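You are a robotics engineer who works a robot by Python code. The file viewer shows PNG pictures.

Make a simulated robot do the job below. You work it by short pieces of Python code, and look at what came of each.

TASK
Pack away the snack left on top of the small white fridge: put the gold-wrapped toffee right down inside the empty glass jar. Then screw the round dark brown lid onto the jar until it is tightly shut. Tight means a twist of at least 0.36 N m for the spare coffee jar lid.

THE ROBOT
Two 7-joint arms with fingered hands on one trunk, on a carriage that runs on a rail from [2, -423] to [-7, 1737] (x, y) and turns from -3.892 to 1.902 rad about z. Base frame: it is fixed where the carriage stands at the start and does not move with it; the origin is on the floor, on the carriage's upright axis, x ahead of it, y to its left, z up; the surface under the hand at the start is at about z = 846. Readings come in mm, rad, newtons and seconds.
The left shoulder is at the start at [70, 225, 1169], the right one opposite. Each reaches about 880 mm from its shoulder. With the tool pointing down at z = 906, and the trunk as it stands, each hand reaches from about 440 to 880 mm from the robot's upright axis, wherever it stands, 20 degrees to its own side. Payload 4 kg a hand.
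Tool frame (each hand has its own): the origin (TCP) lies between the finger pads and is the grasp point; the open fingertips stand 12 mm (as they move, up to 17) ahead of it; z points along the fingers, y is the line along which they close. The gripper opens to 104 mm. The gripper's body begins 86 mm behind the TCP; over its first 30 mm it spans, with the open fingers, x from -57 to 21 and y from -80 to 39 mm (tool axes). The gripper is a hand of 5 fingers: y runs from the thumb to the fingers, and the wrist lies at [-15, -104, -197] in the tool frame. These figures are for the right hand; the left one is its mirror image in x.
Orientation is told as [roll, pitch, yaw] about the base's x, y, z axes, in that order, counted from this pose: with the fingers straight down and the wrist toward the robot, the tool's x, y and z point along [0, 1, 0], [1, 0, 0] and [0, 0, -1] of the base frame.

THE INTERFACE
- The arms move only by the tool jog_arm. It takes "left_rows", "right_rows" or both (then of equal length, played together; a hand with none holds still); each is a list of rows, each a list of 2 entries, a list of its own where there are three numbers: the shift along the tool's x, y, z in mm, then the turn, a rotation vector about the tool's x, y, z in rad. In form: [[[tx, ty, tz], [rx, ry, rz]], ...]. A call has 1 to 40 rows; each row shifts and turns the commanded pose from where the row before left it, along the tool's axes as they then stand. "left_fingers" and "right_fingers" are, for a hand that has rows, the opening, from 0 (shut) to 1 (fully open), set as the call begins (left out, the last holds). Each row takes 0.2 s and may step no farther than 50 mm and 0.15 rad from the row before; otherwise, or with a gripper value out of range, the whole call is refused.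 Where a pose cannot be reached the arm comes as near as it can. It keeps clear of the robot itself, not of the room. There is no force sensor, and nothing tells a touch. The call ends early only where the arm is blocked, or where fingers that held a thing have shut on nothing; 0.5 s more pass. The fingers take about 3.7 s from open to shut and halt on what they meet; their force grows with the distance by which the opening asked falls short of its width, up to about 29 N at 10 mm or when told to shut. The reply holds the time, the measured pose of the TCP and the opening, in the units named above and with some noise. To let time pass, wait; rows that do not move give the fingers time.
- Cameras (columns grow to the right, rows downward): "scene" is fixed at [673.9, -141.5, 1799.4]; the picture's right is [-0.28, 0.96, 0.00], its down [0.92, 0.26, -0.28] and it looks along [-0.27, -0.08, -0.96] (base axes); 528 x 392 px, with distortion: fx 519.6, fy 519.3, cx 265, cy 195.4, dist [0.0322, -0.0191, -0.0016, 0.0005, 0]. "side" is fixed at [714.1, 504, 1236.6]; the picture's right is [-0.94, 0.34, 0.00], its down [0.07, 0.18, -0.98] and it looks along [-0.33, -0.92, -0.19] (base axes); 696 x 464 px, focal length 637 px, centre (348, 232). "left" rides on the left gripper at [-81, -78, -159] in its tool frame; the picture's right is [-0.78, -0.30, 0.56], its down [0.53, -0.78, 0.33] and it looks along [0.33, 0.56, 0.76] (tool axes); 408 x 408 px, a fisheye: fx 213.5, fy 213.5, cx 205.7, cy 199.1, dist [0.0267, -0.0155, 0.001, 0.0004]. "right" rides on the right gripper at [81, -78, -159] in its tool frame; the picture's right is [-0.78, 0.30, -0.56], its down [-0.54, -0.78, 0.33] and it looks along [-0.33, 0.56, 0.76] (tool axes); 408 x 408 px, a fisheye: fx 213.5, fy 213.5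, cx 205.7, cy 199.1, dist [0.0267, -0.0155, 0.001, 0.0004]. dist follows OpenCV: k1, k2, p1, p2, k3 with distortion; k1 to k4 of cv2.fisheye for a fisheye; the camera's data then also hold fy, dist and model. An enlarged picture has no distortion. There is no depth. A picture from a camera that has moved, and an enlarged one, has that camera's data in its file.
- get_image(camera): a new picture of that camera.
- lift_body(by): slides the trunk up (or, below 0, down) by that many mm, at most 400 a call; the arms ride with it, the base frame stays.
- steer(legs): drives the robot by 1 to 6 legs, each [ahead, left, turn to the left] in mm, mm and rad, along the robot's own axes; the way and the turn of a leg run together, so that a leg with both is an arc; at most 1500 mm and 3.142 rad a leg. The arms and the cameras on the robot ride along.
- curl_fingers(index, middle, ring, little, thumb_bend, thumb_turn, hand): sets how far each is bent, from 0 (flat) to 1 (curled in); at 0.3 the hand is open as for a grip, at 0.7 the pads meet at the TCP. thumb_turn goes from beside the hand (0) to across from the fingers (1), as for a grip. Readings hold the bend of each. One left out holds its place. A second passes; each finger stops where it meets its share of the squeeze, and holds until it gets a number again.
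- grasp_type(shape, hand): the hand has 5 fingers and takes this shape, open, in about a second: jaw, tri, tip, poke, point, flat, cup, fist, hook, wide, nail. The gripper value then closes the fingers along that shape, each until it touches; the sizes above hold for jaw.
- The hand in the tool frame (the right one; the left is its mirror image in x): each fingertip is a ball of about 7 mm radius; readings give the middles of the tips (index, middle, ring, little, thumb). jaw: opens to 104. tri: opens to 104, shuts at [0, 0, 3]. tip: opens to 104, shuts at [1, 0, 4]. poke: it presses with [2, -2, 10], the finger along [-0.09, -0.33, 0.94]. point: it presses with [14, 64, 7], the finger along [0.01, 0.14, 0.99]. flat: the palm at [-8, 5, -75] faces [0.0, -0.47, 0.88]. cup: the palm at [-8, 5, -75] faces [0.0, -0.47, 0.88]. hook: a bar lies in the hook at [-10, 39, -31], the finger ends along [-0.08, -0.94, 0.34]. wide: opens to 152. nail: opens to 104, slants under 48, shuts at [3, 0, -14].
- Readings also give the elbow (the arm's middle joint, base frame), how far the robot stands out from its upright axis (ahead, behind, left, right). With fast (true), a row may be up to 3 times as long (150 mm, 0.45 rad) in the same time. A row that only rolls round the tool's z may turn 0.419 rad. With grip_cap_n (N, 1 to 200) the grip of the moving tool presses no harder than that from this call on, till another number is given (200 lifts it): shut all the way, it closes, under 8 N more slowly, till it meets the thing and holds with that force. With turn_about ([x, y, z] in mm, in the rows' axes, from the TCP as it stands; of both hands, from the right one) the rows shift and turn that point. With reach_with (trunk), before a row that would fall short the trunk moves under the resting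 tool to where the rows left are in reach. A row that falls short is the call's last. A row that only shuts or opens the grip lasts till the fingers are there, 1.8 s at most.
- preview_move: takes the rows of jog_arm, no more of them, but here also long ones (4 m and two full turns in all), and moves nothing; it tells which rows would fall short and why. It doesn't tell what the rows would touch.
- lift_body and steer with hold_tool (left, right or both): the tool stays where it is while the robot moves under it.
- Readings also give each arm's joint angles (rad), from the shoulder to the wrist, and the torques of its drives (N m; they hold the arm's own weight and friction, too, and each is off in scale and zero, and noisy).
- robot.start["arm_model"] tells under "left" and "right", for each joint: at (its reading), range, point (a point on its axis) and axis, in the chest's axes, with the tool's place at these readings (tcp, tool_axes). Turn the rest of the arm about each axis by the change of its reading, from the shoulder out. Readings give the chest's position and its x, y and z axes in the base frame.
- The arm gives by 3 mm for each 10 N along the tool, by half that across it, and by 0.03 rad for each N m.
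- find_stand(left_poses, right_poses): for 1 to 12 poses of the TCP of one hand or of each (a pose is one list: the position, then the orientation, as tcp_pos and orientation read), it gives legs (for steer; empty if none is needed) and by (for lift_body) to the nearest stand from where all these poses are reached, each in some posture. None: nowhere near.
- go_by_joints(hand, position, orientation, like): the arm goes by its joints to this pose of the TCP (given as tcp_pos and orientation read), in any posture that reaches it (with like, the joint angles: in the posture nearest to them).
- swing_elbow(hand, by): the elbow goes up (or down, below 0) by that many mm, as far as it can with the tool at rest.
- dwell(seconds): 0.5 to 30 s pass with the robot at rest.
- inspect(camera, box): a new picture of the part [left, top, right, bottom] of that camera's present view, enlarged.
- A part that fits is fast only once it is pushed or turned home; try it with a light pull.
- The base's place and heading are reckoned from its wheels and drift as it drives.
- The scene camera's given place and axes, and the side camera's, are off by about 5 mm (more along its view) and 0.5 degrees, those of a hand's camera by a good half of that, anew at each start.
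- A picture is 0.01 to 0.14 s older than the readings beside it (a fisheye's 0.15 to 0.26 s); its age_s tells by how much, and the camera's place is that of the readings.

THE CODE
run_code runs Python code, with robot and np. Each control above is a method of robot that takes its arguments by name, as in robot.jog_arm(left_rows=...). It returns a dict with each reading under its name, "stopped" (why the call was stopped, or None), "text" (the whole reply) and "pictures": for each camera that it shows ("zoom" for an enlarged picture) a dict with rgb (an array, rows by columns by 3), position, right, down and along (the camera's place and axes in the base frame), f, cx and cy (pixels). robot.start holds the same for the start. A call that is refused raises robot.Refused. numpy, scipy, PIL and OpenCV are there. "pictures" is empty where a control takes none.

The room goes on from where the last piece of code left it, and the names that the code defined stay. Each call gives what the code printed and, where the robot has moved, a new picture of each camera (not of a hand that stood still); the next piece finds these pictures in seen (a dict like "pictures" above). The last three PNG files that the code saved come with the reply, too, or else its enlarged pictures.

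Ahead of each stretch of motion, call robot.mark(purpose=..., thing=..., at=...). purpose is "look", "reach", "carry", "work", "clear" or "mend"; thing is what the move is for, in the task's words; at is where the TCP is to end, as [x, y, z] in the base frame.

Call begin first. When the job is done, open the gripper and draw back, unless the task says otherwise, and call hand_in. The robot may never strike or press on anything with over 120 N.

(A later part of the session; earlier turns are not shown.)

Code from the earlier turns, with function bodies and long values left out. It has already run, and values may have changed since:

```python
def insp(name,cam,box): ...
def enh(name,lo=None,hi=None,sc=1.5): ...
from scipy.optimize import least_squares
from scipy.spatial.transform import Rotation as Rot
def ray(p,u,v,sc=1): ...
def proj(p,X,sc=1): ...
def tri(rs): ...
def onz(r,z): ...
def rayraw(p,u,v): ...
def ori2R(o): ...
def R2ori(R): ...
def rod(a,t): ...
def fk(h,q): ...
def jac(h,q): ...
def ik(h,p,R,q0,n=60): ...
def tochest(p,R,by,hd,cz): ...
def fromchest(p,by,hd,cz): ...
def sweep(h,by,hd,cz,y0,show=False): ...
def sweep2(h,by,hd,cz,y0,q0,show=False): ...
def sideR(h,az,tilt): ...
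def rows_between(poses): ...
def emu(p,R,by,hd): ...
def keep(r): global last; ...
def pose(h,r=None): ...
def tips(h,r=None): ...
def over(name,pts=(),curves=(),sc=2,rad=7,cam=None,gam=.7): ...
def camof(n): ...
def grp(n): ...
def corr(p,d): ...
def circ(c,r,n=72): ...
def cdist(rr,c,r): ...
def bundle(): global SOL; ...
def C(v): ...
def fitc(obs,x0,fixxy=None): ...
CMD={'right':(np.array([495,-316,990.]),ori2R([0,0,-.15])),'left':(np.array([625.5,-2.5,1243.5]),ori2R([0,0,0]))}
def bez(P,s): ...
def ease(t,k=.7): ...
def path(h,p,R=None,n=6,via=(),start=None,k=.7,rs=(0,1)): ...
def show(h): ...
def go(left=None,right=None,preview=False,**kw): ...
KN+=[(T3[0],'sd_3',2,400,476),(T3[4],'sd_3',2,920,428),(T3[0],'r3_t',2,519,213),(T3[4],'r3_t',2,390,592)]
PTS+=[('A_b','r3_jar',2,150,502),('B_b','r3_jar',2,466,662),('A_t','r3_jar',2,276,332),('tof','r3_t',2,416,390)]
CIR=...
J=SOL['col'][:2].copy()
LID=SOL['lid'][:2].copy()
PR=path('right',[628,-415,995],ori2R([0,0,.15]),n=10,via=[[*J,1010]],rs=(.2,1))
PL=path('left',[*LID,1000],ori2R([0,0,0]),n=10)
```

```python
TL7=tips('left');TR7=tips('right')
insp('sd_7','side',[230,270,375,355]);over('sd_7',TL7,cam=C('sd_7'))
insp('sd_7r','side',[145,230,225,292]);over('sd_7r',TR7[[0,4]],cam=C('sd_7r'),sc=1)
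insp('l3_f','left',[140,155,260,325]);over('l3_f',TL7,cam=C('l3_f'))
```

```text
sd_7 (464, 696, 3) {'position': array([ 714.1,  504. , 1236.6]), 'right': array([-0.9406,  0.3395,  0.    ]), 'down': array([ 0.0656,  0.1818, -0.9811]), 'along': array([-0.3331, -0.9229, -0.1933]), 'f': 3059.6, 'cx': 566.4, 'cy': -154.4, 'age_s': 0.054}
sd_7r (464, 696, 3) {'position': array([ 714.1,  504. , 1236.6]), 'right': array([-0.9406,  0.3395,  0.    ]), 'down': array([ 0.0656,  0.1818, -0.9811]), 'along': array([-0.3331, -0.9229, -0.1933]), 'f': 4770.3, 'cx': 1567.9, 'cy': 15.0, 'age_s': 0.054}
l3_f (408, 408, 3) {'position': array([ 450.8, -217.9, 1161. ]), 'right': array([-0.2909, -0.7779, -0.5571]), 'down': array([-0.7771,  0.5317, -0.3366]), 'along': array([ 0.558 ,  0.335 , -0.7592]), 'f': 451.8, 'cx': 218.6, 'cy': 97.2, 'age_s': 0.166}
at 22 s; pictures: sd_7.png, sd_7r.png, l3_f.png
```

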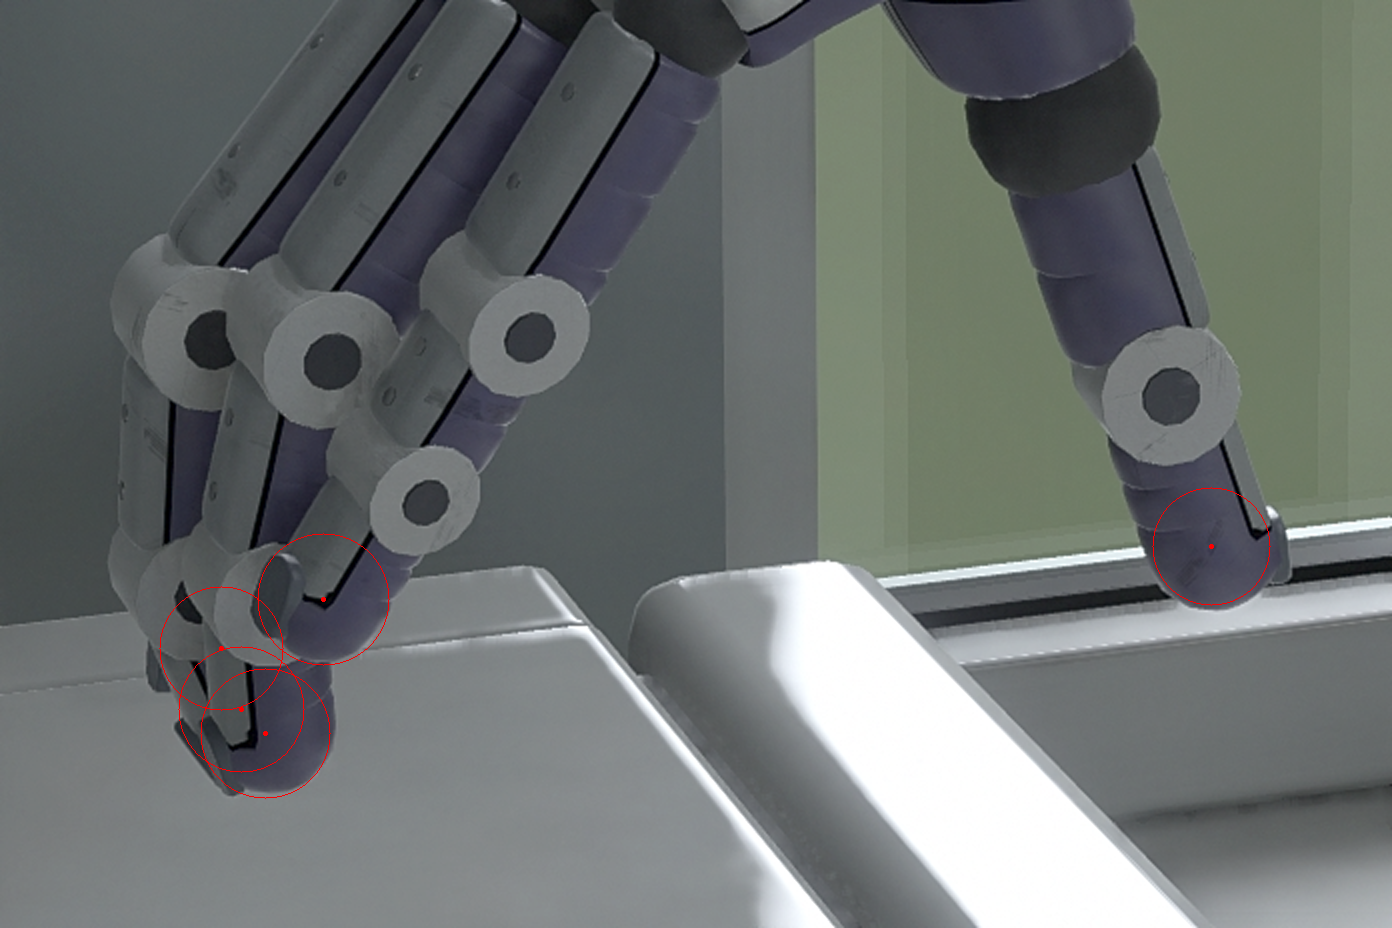

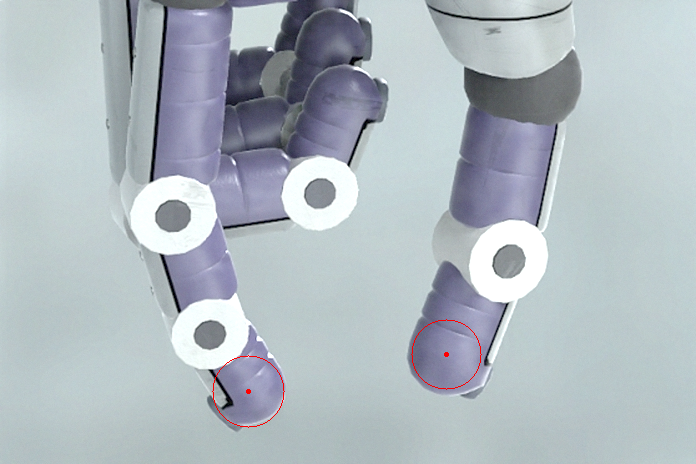

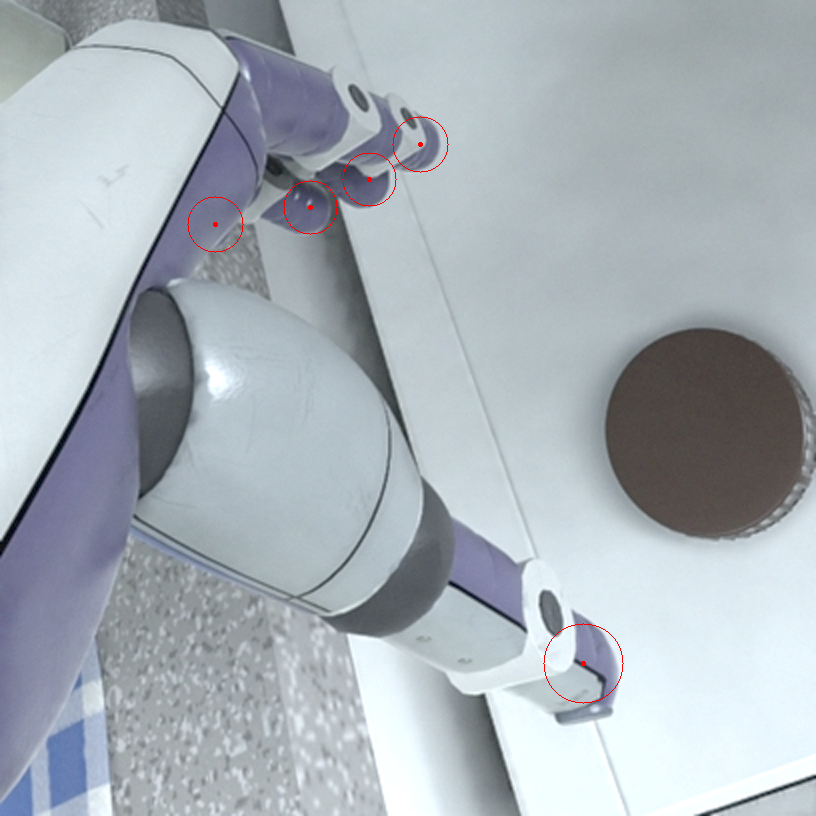

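```python
KN+=[(TL7[4],'sd_7',2,1207,543),(TL7[2],'sd_7',2,270,728),(TR7[0],'sd_7r',1,250,389),(TR7[4],'sd_7r',1,446,356),
     (TL7[0],'l3_f',2,414,142),(TL7[1],'l3_f',2,363,181),(TL7[2],'l3_f',2,307,207),(TL7[4],'l3_f',2,576,660)]
PTS+=[('A_b','l3_jar',2,218,723),('B_b','l3_jar',2,545,432),('A_t','l3_jar',2,178,599),('A_b','r7_jar',2,177,390)]
CIR+=[('lid','l3_lid',2,[(345,106),(97,360),(609,380),(360,639)]),('col','l3_jar',2,[(400,212),(108,435),(540,310),(250,541)]),('col','r7_jar',2,[(440,146),(214,320),(717,390),(490,556)])]
bundle()
J=SOL['col'][:2].copy();LID=SOL['lid'][:2].copy()
for h in CMD: CMD[h]=pose(h)
RS=sideR('right',1.3,.22)
HOLD=np.array([*J,902])-RS[:,2]*1
RL=ori2R([0,0,.3]);LG=np.array([*LID,864])-RL[:,0]*5
PR=path('right',HOLD-RS[:,2]*35+[0,0,3],RS,n=15,via=[HOLD-RS[:,2]*125+[0,0,15]],rs=(0,.9))
PL=path('left',LG+[0,0,17],RL,n=15,via=[LG+[0,0,70]])
print(np.abs([np.linalg.norm(r[1]) for r in rows_between([CMD['right']]+PR)]).max())
jt=np.array([[6,59,3],[-11,59,4],[-28,60,0],[-43,57,-19],[0,-60,2],[-50,35,-55]])
for p,R in PR:
    W=p+jt@R.T;print(p.round(),(W[:,2].min()-7).round(),(np.linalg.norm(W[:,:2]-J,axis=1).min()-45).round())
r=go(left=PL,right=PR,preview=True)
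```

```text
rms 0.568308280376823 max 2.389206671986304 163
scene [-3.6492 -3.492   0.2203  0.0008 -0.0034  0.0029] [3.7 3.8 2.1]
side [-0.0393 -0.0214 -4.9535  0.0013  0.0054 -0.0009] [2.  2.  2.2]
right [-0.3847 -2.0412  1.7796 -0.0009  0.0041  0.0096] [0.8 0.7 0.6]
left [-0.4109  1.0639  0.8792 -0.0031 -0.0039  0.0001] [0.9 0.9 0.8]
g_r3 [-0.2286  0.1503  0.1083 -0.0003 -0.0003  0.    ] [0.4 0.4 0.4]
g_l3 [ 0.2643  0.038  -0.0697 -0.      0.0007  0.0001] [0.5 0.4 0.4]
g_r2 [ 0.337  -0.0383 -0.1359  0.0002  0.0001 -0.0003] [0.4 0.3 0.4]
g_l [-0.2883 -0.0061  0.0787 -0.0001 -0.001  -0.0001] [0.5 0.4 0.4]
g_r [ 0.1276  0.0095  0.113  -0.0002  0.0008  0.0005] [0.4 0.4 0.4]
g_r7 [-0.2209 -0.1766 -0.0693  0.0002 -0.0003  0.0001] [0.4 0.4 0.4]
tof [ 495.4 -318.6  864. ] [0.4 0.6 0.7]
A_b [ 632.3 -263.4  874.2] [0.4 0.5 0.6]
B_t [ 646.3 -333.9  915. ] [0.6 0.9 0.8]
B_b [ 646.5 -335.9  874.2] [0.6 0.6 0.8]
A_t [ 632.6 -264.6  914.7] [0.4 0.5 0.6]
lid [ 530.1 -143.3  864.8   33. ] [0.4 0.4 0.6]
col [ 645.6 -298.4  927.8   31.5] [0.4 0.5 0.5]
0.14003687328495662
[ 629. -412.  993.] 982.0 62.0
[ 628. -412.  988.] 977.0 63.0
[ 626. -411.  982.] 971.0 63.0
[ 625. -410.  976.] 963.0 63.0
[ 624. -407.  968.] 953.0 63.0
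[ 623. -403.  961.] 943.0 61.0
[ 623. -398.  953.] 932.0 58.0
[ 623. -391.  946.] 922.0 55.0
[ 625. -382.  939.] 910.0 50.0
[ 626. -373.  932.] 899.0 45.0
[ 628. -363.  926.] 888.0 39.0
[ 631. -353.  922.] 880.0 33.0
[ 633. -344.  918.] 874.0 28.0
[ 635. -337.  915.] 870.0 24.0
[ 636. -332.  913.] 868.0 22.0
every row is in reach
left fingertips at the last pose, as now bent (base frame): [[589.0, -136.0, 878.0], [585.0, -119.0, 877.0], [581.0, -103.0, 881.0], [574.0, -89.0, 900.0], [476.0, -165.0, 879.0]]
right fingertips at the last pose, as now bent (base frame): [[656.0, -331.0, 912.0], [620.0, -376.0, 914.0], [614.0, -387.0, 901.0], [610.0, -395.0, 890.0], [618.0, -323.0, 912.0]]
at 22 s; pictures: scene, side
```

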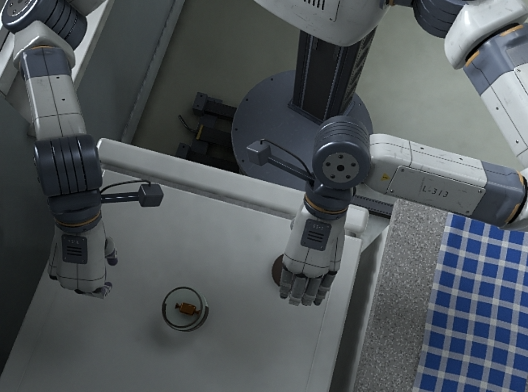

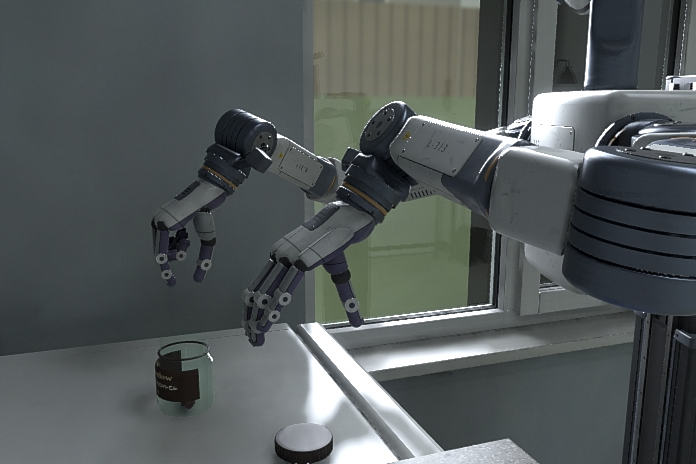

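```python
robot.mark(purpose='reach',thing='glass jar (right hand) and round dark brown lid (left hand)',at=HOLD.round(1).tolist())
keep(robot.grasp_type(shape='jaw',hand='right'))
print(last['right_finger_gap'])
go(left=PL,right=PR,left_fingers=0.80,right_fingers=1.0,grip_cap_n=200)
TL8=tips('left');TR8=tips('right');print(TL8.round(1),TR8.round(1))
insp('sd_8','side',[120,290,360,464]);over('sd_8',list(TL8)+list(TR8),cam=C('sd_8'))
insp('l4_f','left',[150,170,290,310]);over('l4_f',TL8,curves=[circ(SOL['lid'][:3],33)],cam=C('l4_f'))
insp('sc_8','scene',[60,200,240,370]);over('sc_8',TR8,cam=C('sc_8'))
```

```text
93.9
left pos [531.7, -146.2, 880.7] cmd [ 531.5 -148.1  881. ] ori [0.002, 0.0, 0.301] cmd [0.  0.  0.3] gap 84.2
  tips [[-5.3, 49.1, 3.6], [11.4, 48.9, 3.9], [26.6, 49.9, -0.5], [42.9, 49.2, -15.1], [-0.1, -48.5, 3.6]] bend [0.38, 0.38, 0.38, 0.38, 0.37, 0.98]
  q [1.299, 0.897, -1.574, 2.187, 0.695, -1.702, 1.876] tau [13.41, 1.15, 5.9, 1.56, -0.76, 0.06, 0.02] elbow [417.0, 153.5, 1106.5] chest [0.3, -217.9, 1167.7]
right pos [638.0, -331.7, 912.0] cmd [ 636.2 -332.3  912.9] ori [1.345, -0.003, -0.272] cmd [ 1.351  0.    -0.271] gap 97.1
  tips [[5.9, 55.4, 3.8], [-10.5, 59.3, 4.7], [-26.8, 60.2, -0.1], [-43.6, 57.2, -18.8], [-0.5, -60.4, 1.5]] bend [0.31, 0.3, 0.3, 0.3, 0.34, 0.97]
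  q [0.59, 0.218, -0.646, 1.388, -1.848, 0.504, -2.494] tau [16.66, -1.21, 2.93, 6.67, 0.06, -0.8, -0.03] elbow [175.0, -572.4, 900.6] chest [0.3, -217.9, 1167.7]
{"left joints allow a turn about the tool's z of": [4.538, -1.222], "right joints allow a turn about the tool's z of": [2.269, 0.0]}
[[ 580.2 -136.7  877.1]
 [ 575.  -120.8  876.8]
 [ 571.5 -106.   881.3]
 [ 566.   -90.7  895.9]
 [ 485.4 -160.7  877.1]] [[ 692.7 -341.7  917.1]
 [ 695.8 -345.5  900.9]
 [ 694.4 -353.8  886.1]
 [ 685.7 -374.1  873.9]
 [ 580.2 -314.2  911. ]]
sd_8 (464, 696, 3) {'position': array([ 714.1,  504. , 1236.6]), 'right': array([-0.9406,  0.3395,  0.    ]), 'down': array([ 0.0656,  0.1818, -0.9811]), 'along': array([-0.3331, -0.9229, -0.1933]), 'f': 1699.8, 'cx': 636.0, 'cy': -154.7, 'age_s': 0.109}
l4_f (408, 408, 3) {'position': array([ 481.5, -247.7, 1039.7]), 'right': array([-0.0546, -0.8281, -0.5579]), 'down': array([-0.9003,  0.2825, -0.3311]), 'along': array([ 0.4318,  0.4842, -0.7609]), 'f': 544.4, 'cx': 158.9, 'cy': 79.3, 'age_s': 0.178}
sc_8 (393, 528, 3) {'position': array([ 673.9, -141.5, 1799.4]), 'right': array([-0.276 ,  0.9612,  0.    ]), 'down': array([ 0.9218,  0.2647, -0.2832]), 'along': array([-0.2722, -0.0782, -0.9591]), 'f': 1202.2, 'cx': 529.0, 'cy': -10.7, 'age_s': 0.104}
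at 28 s; pictures: scene, right, left, side, sd_8.png, l4_f.png, sc_8.png
```

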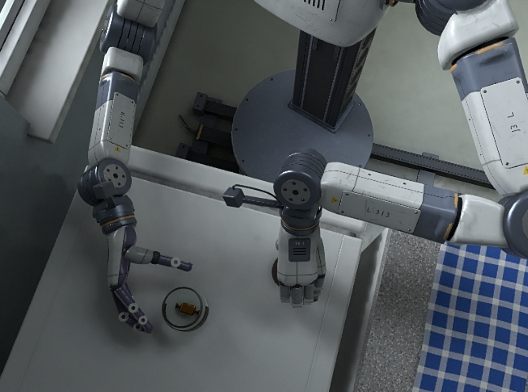

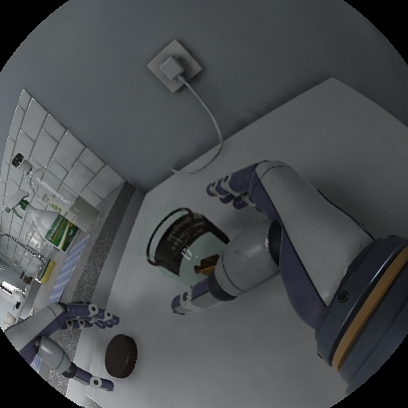

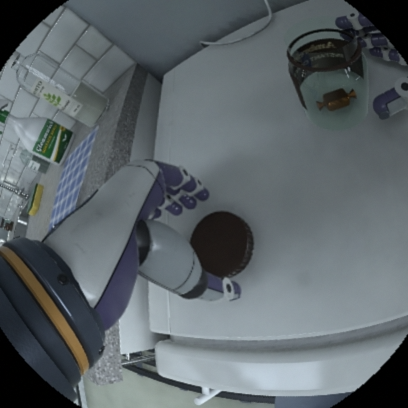

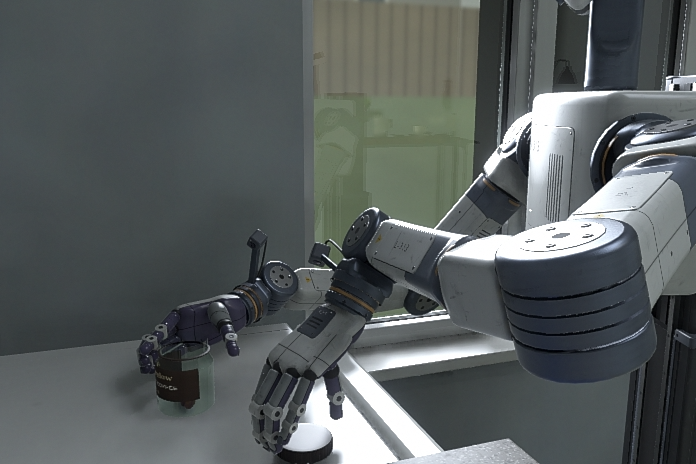

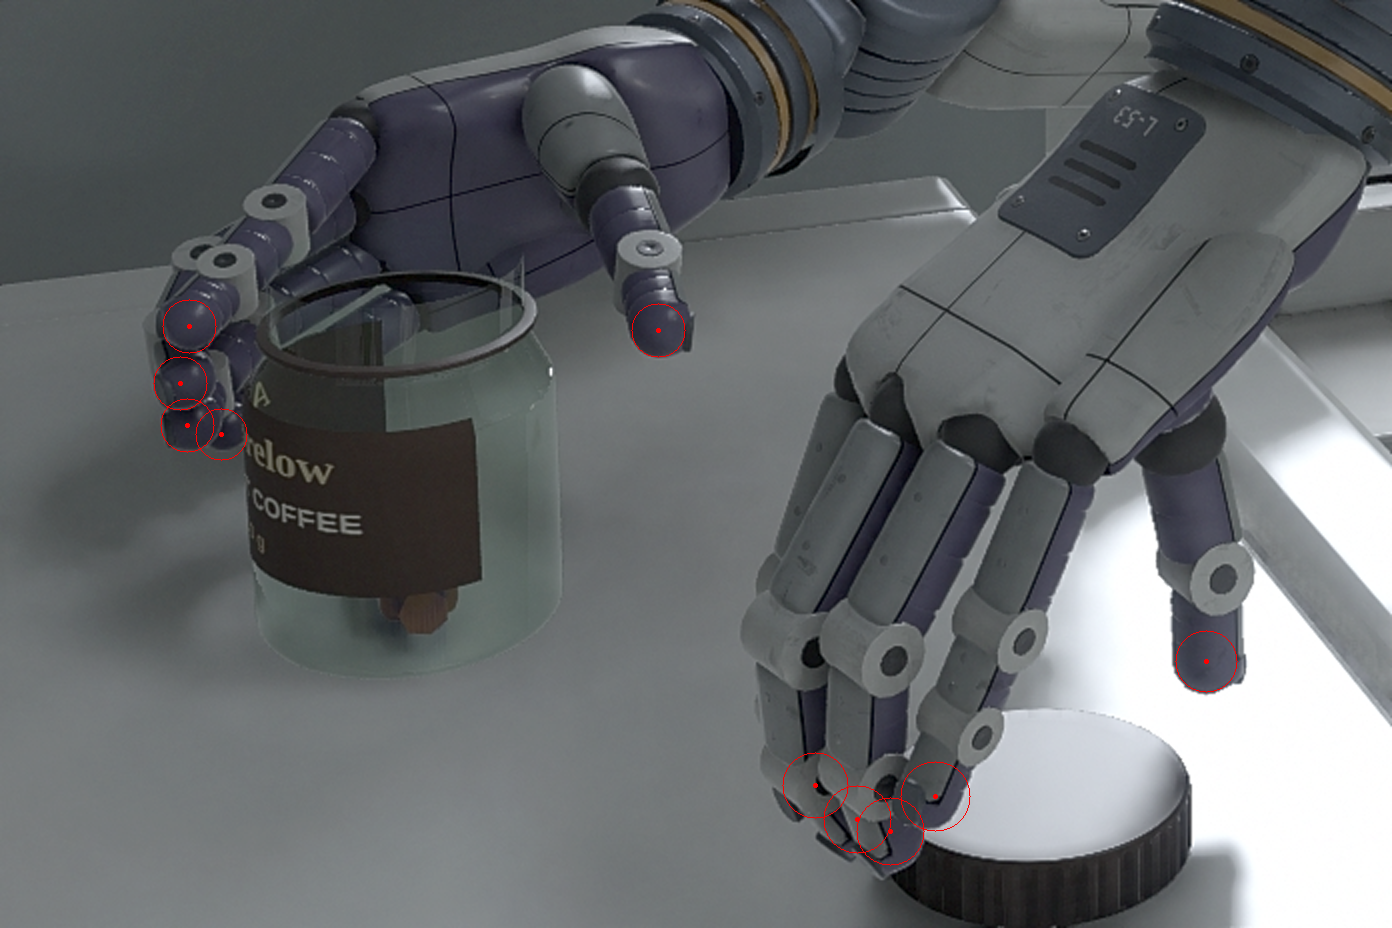

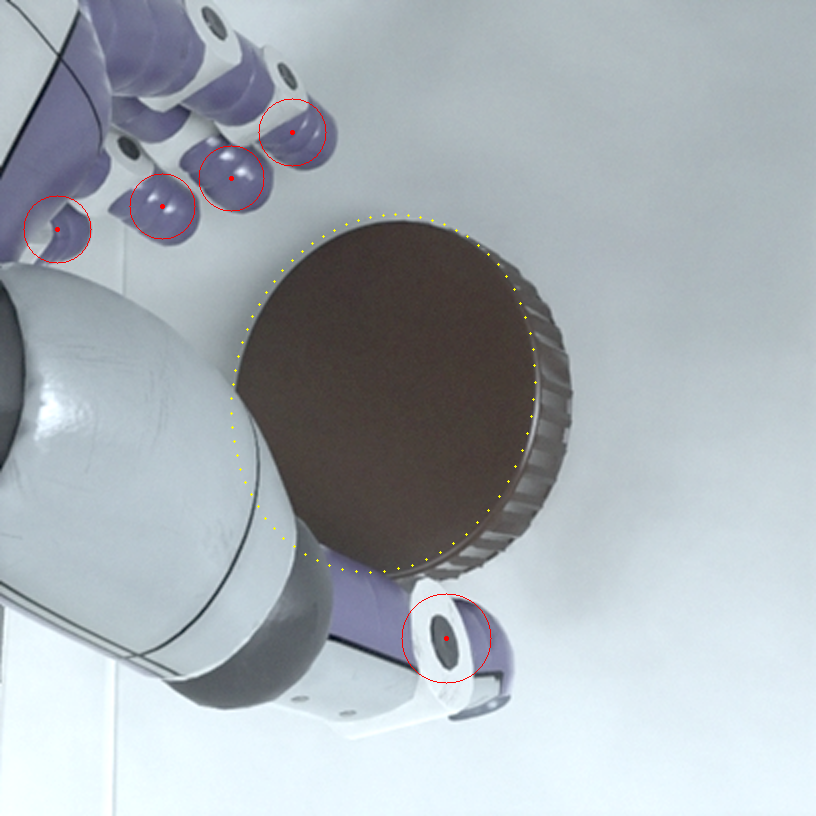

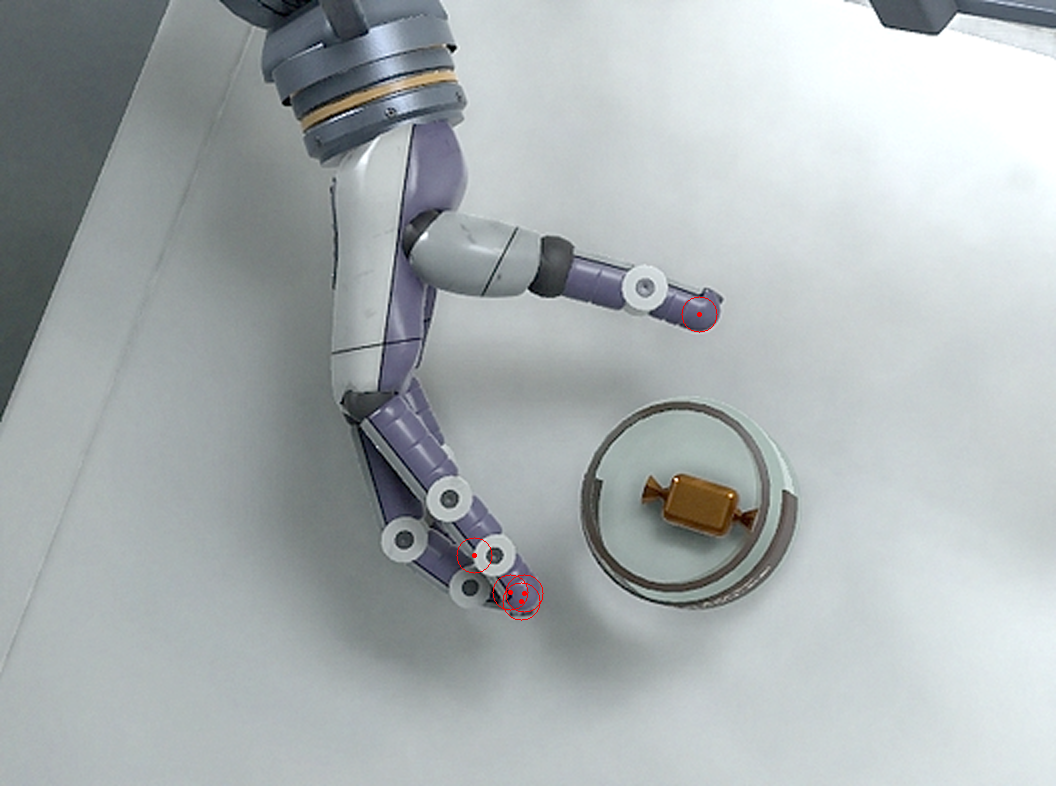

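```python
for h in CMD: CMD[h]=(pose(h)[0],CMD[h][1])
HOLD=np.array([*J,900.])-RS[:,2]*0.5
LG=np.array([*LID,862.8])-RL[:,0]*5
go(left=path('left',LG,n=5),right=path('right',HOLD,n=5),left_fingers=0.76,right_fingers=0.9)
if not last['stopped']:
    go(left=[CMD['left']]*5,right=[CMD['right']]*5,left_fingers=0,right_fingers=0)
TL9=tips('left');TR9=tips('right');print(TL9.round(1),TR9.round(1))
insp('sd_9','side',[120,290,360,464]);over('sd_9',curves=[circ(SOL['col'][:3],31.5),circ(SOL['lid'][:3],33)],cam=C('sd_9'))
insp('l5_f','left',[150,170,280,300]);over('l5_f',TL9,curves=[circ(SOL['lid'][:3],33)],cam=C('l5_f'))
insp('sc_9','scene',[110,250,240,360]);over('sc_9',curves=[circ(SOL['col'][:3],31.5)],cam=C('sc_9'))
```

```text
left pos [531.3, -148.8, 863.1] cmd [ 531.5 -148.1  862.8] ori [0.002, 0.0, 0.301] cmd [0.  0.  0.3] gap 79.1
  tips [[-5.9, 45.9, 3.9], [11.2, 46.2, 4.2], [26.4, 47.4, 0.8], [42.5, 47.5, -14.2], [-0.4, -46.6, 3.1]] bend [0.39, 0.4, 0.39, 0.4, 0.4, 0.99]
  q [1.267, 0.885, -1.595, 2.168, 0.654, -1.679, 1.894] tau [13.41, 1.45, 5.88, 1.87, -0.74, -0.1, -0.06] elbow [413.8, 151.9, 1099.0] chest [1.5, -220.1, 1169.3]
right pos [642.8, -298.8, 900.9] cmd [ 645.5 -298.9  900.1] ori [1.345, -0.005, -0.272] cmd [ 1.351  0.    -0.271] gap 95.9
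  tips [[6.2, 51.9, 4.6], [-11.7, 53.3, 3.5], [-27.4, 55.3, 0.1], [-43.0, 52.5, -16.4], [-0.6, -54.3, 2.8]] bend [0.34, 0.34, 0.34, 0.36, 0.33, 0.98]
  q [0.642, 0.206, -0.784, 1.337, -1.857, 0.387, -2.431] tau [15.83, -2.39, 3.18, 5.99, 0.14, -0.96, -0.14] elbow [190.2, -570.3, 909.3] chest [1.5, -220.1, 1169.3]
{"left joints allow a turn about the tool's z of": [4.538, -1.222], "right joints allow a turn about the tool's z of": [2.094, 0.0]}
left pos [531.3, -148.8, 863.3] cmd [ 531.5 -148.1  862.8] ori [0.002, 0.0, 0.301] cmd [0.  0.  0.3] gap 51.2
  tips [[-6.8, 34.3, 3.8], [10.4, 37.1, 4.4], [27.9, 31.9, -0.8], [43.2, 32.3, -12.4], [-2.2, -37.6, 3.6]] bend [0.49, 0.47, 0.52, 0.53, 0.53, 0.99]
  q [1.267, 0.885, -1.595, 2.168, 0.654, -1.679, 1.892] tau [13.32, 1.49, 5.41, 1.44, -0.62, -0.14, -0.11] elbow [413.8, 151.9, 1099.0] chest [1.5, -220.0, 1169.3]
right pos [643.8, -298.3, 900.9] cmd [ 645.5 -298.9  900.1] ori [1.345, -0.005, -0.272] cmd [ 1.351  0.    -0.271] gap 67.9
  tips [[5.2, 43.6, 6.1], [-10.6, 43.2, 3.5], [-27.4, 40.8, -0.5], [-43.3, 41.3, -12.1], [2.0, -39.2, 4.3]] bend [0.4, 0.43, 0.44, 0.45, 0.48, 0.99]
  q [0.641, 0.206, -0.785, 1.335, -1.855, 0.386, -2.433] tau [16.22, -2.85, 3.5, 6.49, 0.06, -0.88, -0.02] elbow [190.2, -570.3, 909.3] chest [1.5, -220.0, 1169.3]
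{"left joints allow a turn about the tool's z of": [4.538, -1.222], "right joints allow a turn about the tool's z of": [2.094, 0.0]}
[[ 566.1 -145.1  859.5]
 [ 563.6 -127.9  858.9]
 [ 553.5 -112.7  864.2]
 [ 549.3  -98.   875.8]
 [ 496.  -162.   859.7]] [[ 687.7 -303.2  904.8]
 [ 685.7 -308.9  890. ]
 [ 681.4 -315.7  874.5]
 [ 678.  -330.1  861.6]
 [ 607.3 -283.3  901.7]]
sd_9 (464, 696, 3) {'position': array([ 714.1,  504. , 1236.6]), 'right': array([-0.9406,  0.3395,  0.    ]), 'down': array([ 0.0656,  0.1818, -0.9811]), 'along': array([-0.3331, -0.9229, -0.1933]), 'f': 1699.8, 'cx': 636.0, 'cy': -154.7, 'age_s': 0.108}
l5_f (408, 408, 3) {'position': array([ 481.7, -249.8, 1023.8]), 'right': array([-0.0541, -0.8282, -0.5578]), 'down': array([-0.9003,  0.2821, -0.3315]), 'along': array([ 0.4319,  0.4842, -0.761 ]), 'f': 601.5, 'cx': 172.6, 'cy': 87.1, 'age_s': 0.186}
sc_9 (393, 528, 3) {'position': array([ 673.9, -141.5, 1799.4]), 'right': array([-0.276 ,  0.9612,  0.    ]), 'down': array([ 0.9218,  0.2647, -0.2832]), 'along': array([-0.2722, -0.0782, -0.9591]), 'f': 1857.6, 'cx': 585.0, 'cy': -195.2, 'age_s': 0.1}
at 34 s; pictures: scene, right, left, side, sd_9.png, l5_f.png, sc_9.png
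```

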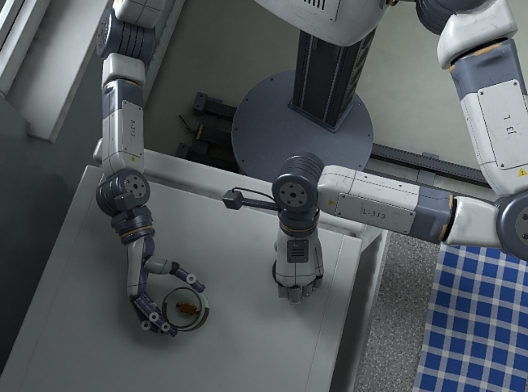

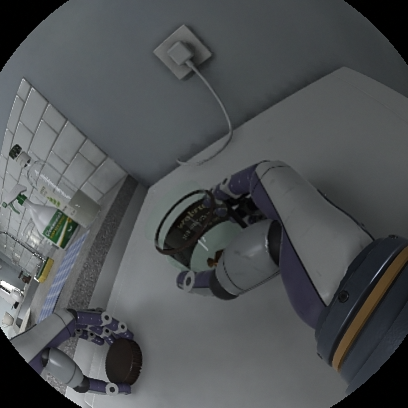

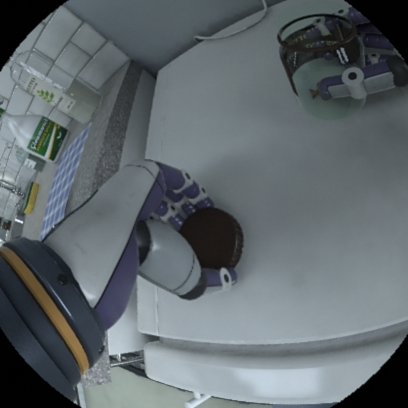

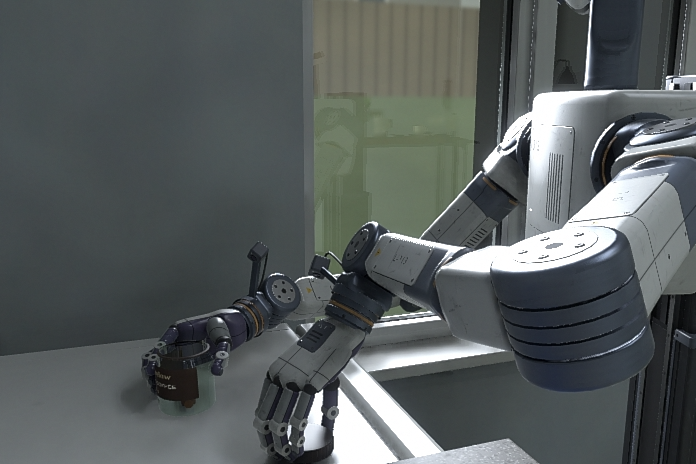

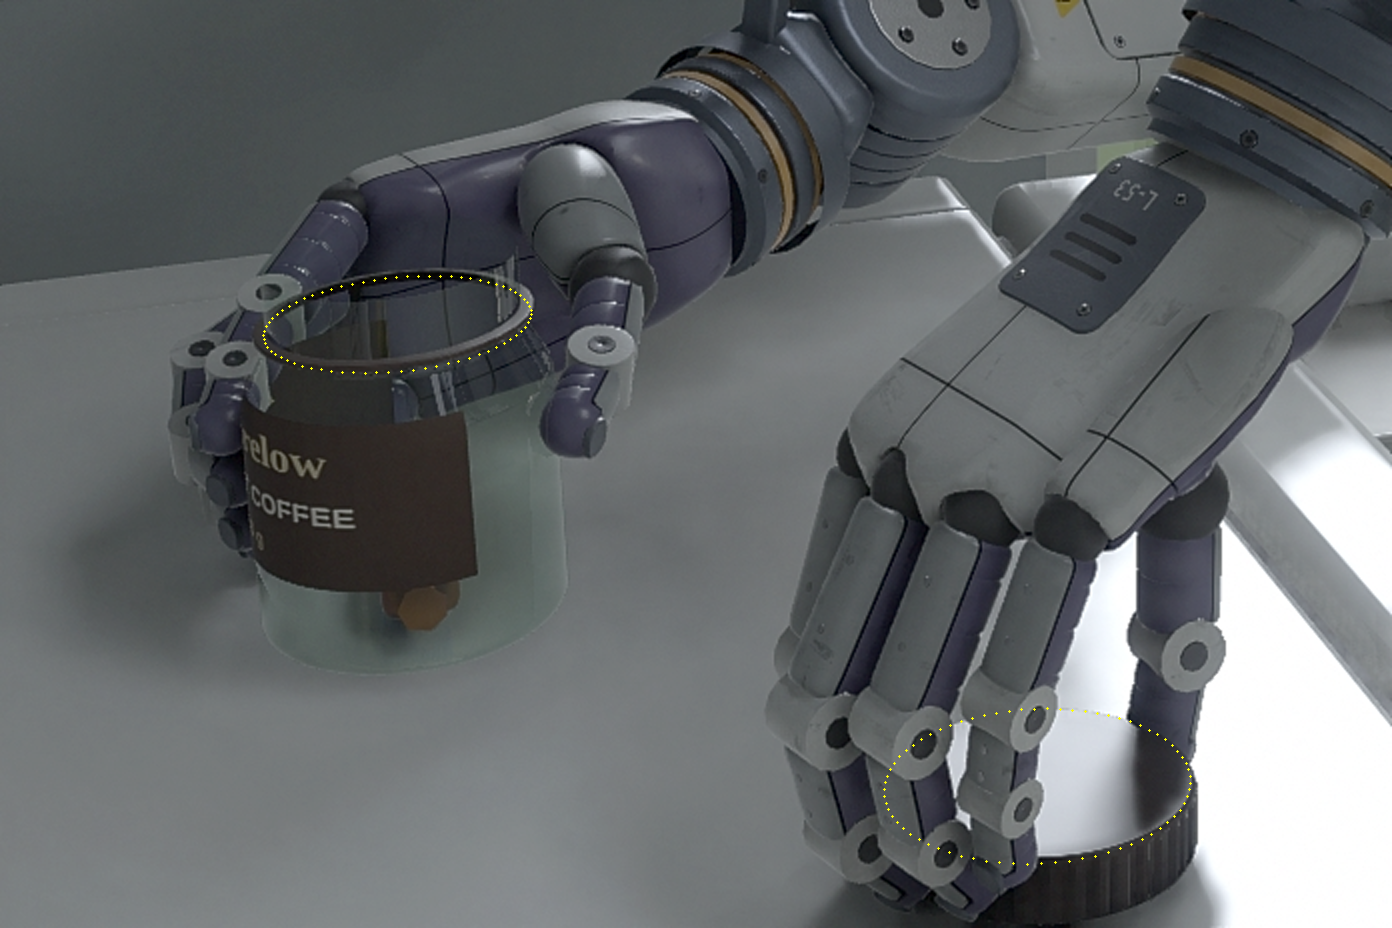

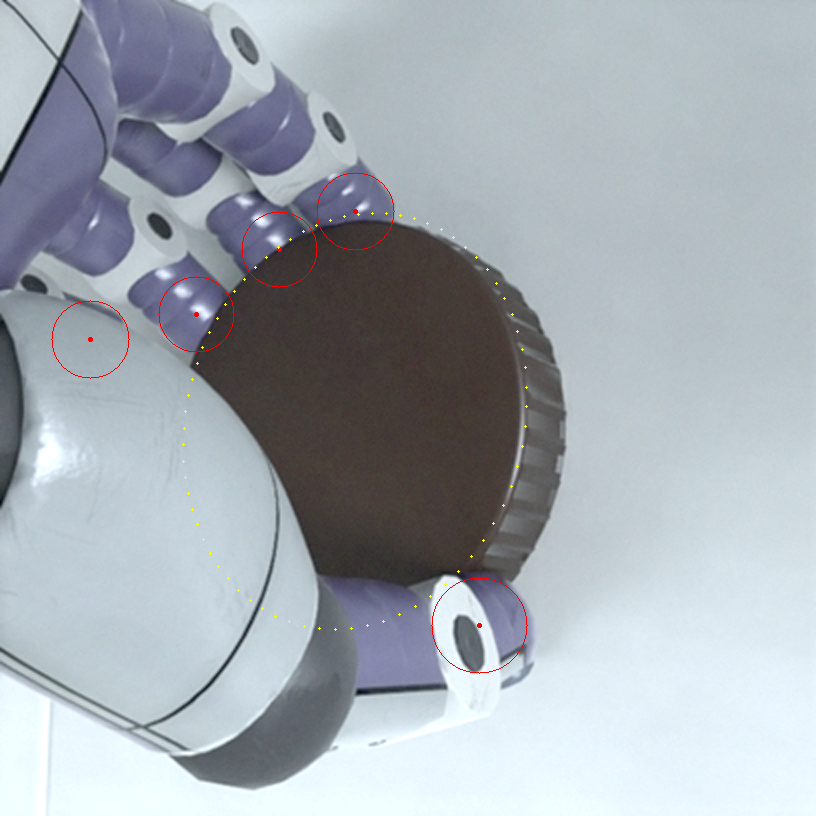

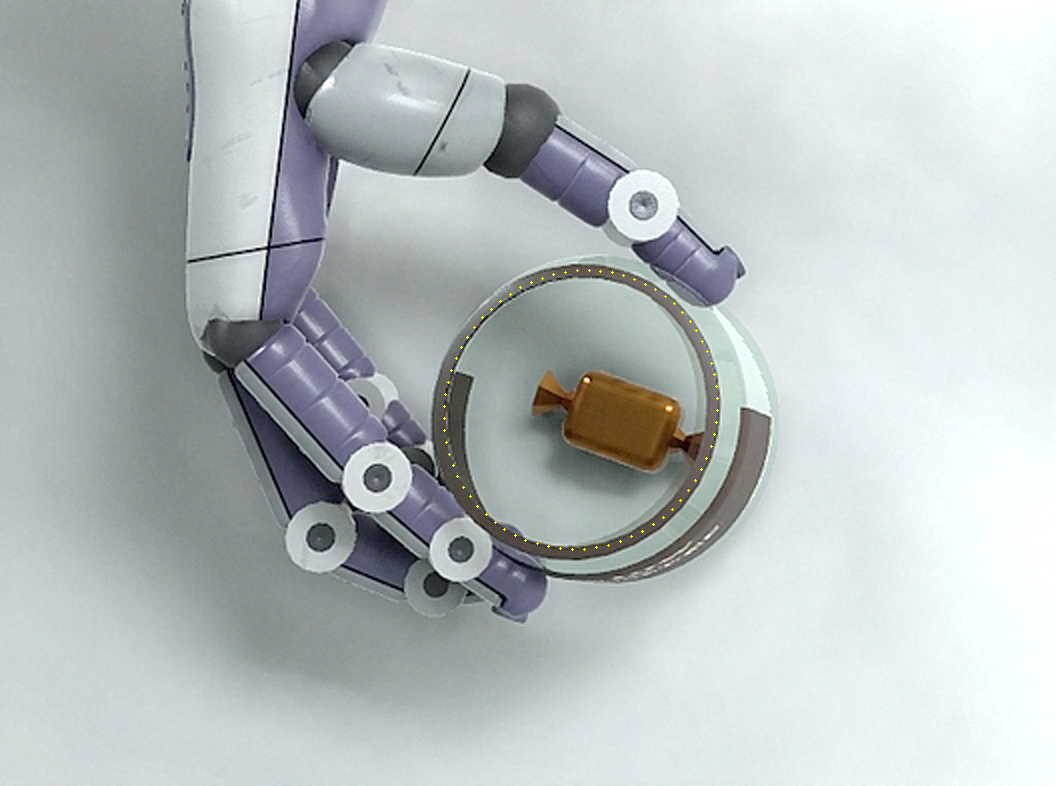

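```python
LP=[SOL[k] for k in('A_t','A_b','B_t','B_b')]
cur=[circ(SOL['col'][:3],31.5),circ([*J,943.3],30.3)]
insp('sd_10','side',[145,328,225,420]);over('sd_10',pts=LP,rad=.5,curves=cur,cam=C('sd_10'))
insp('sc_10','scene',[150,275,222,343]);over('sc_10',pts=LP,rad=.5,curves=cur[:1],cam=C('sc_10'))
insp('l5_jar','left',[270,5,385,125]);over('l5_jar',pts=LP,rad=.5,curves=cur,cam=C('l5_jar'))
```

```text
sd_10 (464, 696, 3) {'position': array([ 714.1,  504. , 1236.6]), 'right': array([-0.9406,  0.3395,  0.    ]), 'down': array([ 0.0656,  0.1818, -0.9811]), 'along': array([-0.3331, -0.9229, -0.1933]), 'f': 3214.8, 'cx': 1170.1, 'cy': -484.2, 'age_s': 0.108}
sc_10 (393, 528, 3) {'position': array([ 673.9, -141.5, 1799.4]), 'right': array([-0.276 ,  0.9612,  0.    ]), 'down': array([ 0.9218,  0.2647, -0.2832]), 'along': array([-0.2722, -0.0782, -0.9591]), 'f': 3003.4, 'cx': 720.0, 'cy': -460.0, 'age_s': 0.1}
l5_jar (408, 408, 3) {'position': array([ 481.7, -249.8, 1023.8]), 'right': array([-0.0541, -0.8282, -0.5578]), 'down': array([-0.9003,  0.2821, -0.3315]), 'along': array([ 0.4319,  0.4842, -0.761 ]), 'f': 223.9, 'cx': -72.4, 'cy': 479.9, 'age_s': 0.186}
at 34 s; pictures: sd_10.png, sc_10.png, l5_jar.png
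```

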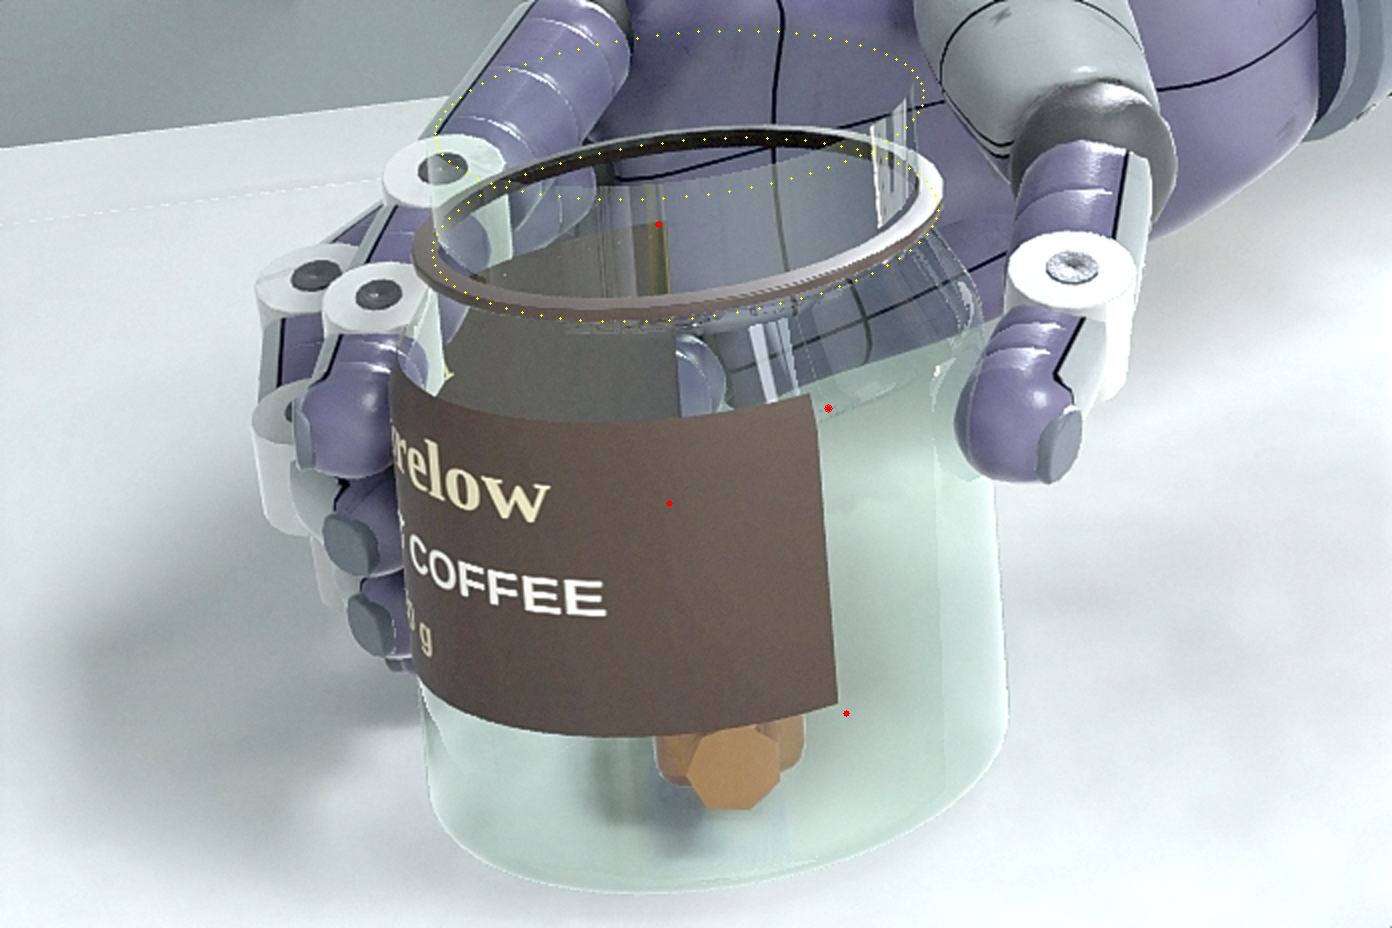

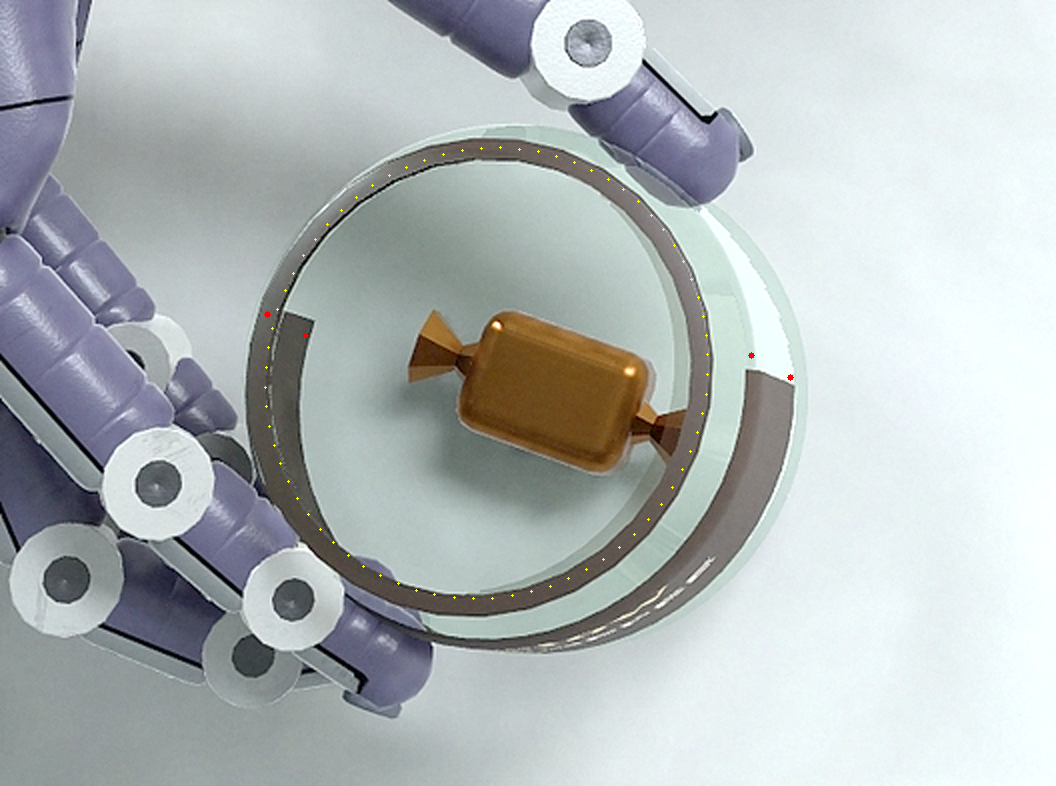

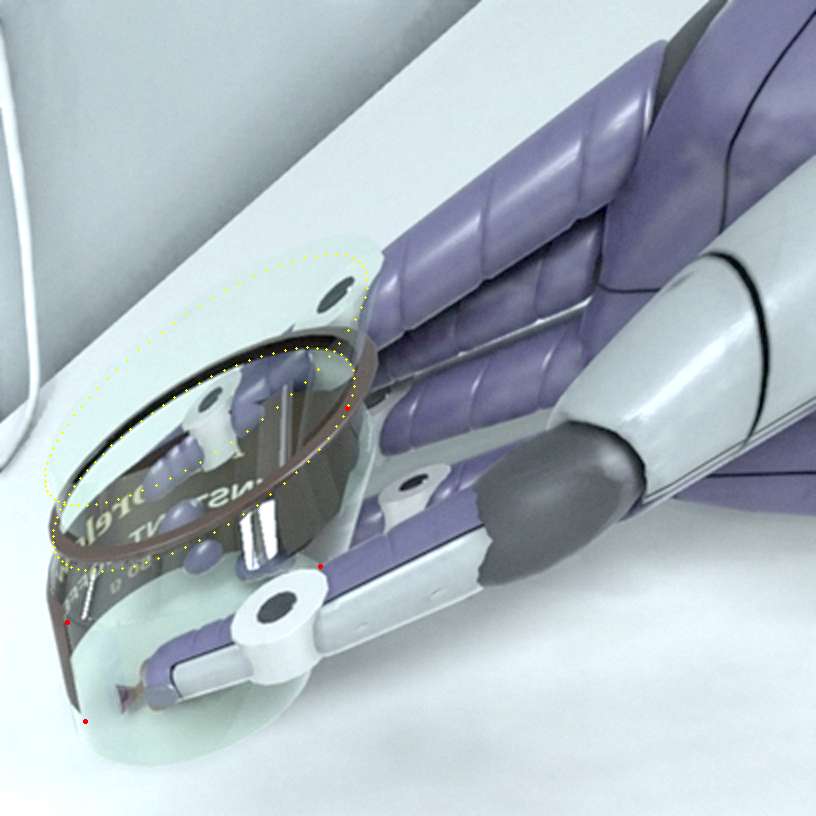

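```python
c0=SOL['col'][:3].copy()
def jarfit(obs):
    def f(x):
        R=Rot.from_rotvec(x[3:]).as_matrix();res=[]
        for v,X,d in obs:
            res+=list(proj(C(v),c0+x[:3]+R@(X-c0),2)[0]-proj(C(v),X,2)[0]-d)
        return res
    r=least_squares(f,np.zeros(6));print(r.x.round(3),np.round(r.fun,1));return r.x
dj=jarfit([('sd_10',SOL['A_t'],(-19,-13)),('sd_10',SOL['A_b'],(-8,-10)),('sd_10',SOL['B_t'],(11,-2)),('sd_10',c0,(-6.5,-9)),
 ('sc_10',SOL['A_t'],(-4,14)),('sc_10',SOL['A_b'],(5,10)),('sc_10',SOL['B_b'],(10,-13)),('sc_10',c0,(-6,3.5))])
pl,Rl=pose('left')
def f(x): return [cdist(ray(C('l5_f'),u,w,2),np.array([*x,864.8]),33) for u,w in[(365,220),(280,247),(200,352),(525,410),(470,256),(500,523)]]+[cdist(ray(C('sd_9'),u,w,2),np.array([*x,864.8]),33) for u,w in[(1195,782),(1080,857),(1075,709)]]
r=least_squares(f,LID);print(r.x,r.fun.round(1));lid_t=Rl.T@(np.array([*r.x,864.8])-pl);print('lid in tool',lid_t)
for y0,y1 in[(1.6,-2.6),(1.9,-2.8),(2.1,-3.0)]:
    W=[(np.array([*LID,980]),ori2R([0,0,.3])),(np.array([*J,980]),ori2R([0,0,y0]))]+[(np.array([*J,945]),ori2R([0,0,y])) for y in np.linspace(y0,y1,12)]
    print(robot.preview_move(left_rows=rows_between([CMD['left']]+W))['text'].split('\n')[0])
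```

```text
[ 0.729 -0.558  1.002  0.026  0.024 -0.05 ] [ 1.2 -0.1 -1.4 -0.3 -0.9 -0.4 -0.2  0.8  0.3  0.   0.2 -0.3  0.6 -0.9 -0.5 -0.1]
[ 529.1239635  -143.17418149] [-0.3  0.5  0.3 -0.2  0.1  0.4  0.1 -0.5  0. ]
lid in tool [ 6.02101372 -0.4102862  -1.48796096]
every row is in reach
left hand would fall short: row 14 (row 14: the arm is stretched; short by 1.0 mm and 0.07 rad; no clear posture reaches the last pose from here; it does with the tool turned by [-0.105, -0.244, 0.0] rad about the base axes; with reach_with the robot looks for a place from which the rows are in reach)
left hand would fall short: row 2, 3, 14 (row 2: joint 3, 6 at its end (1 is at the shoulder); short by 8.0 mm and 0.052 rad; no clear posture reaches the last pose from here; it does with the tool turned by [0.07, -0.524, 0.0] rad about the base axes; with reach_with the robot looks for a place from which the rows are in reach)
at 34 s; pictures: scene, side
```

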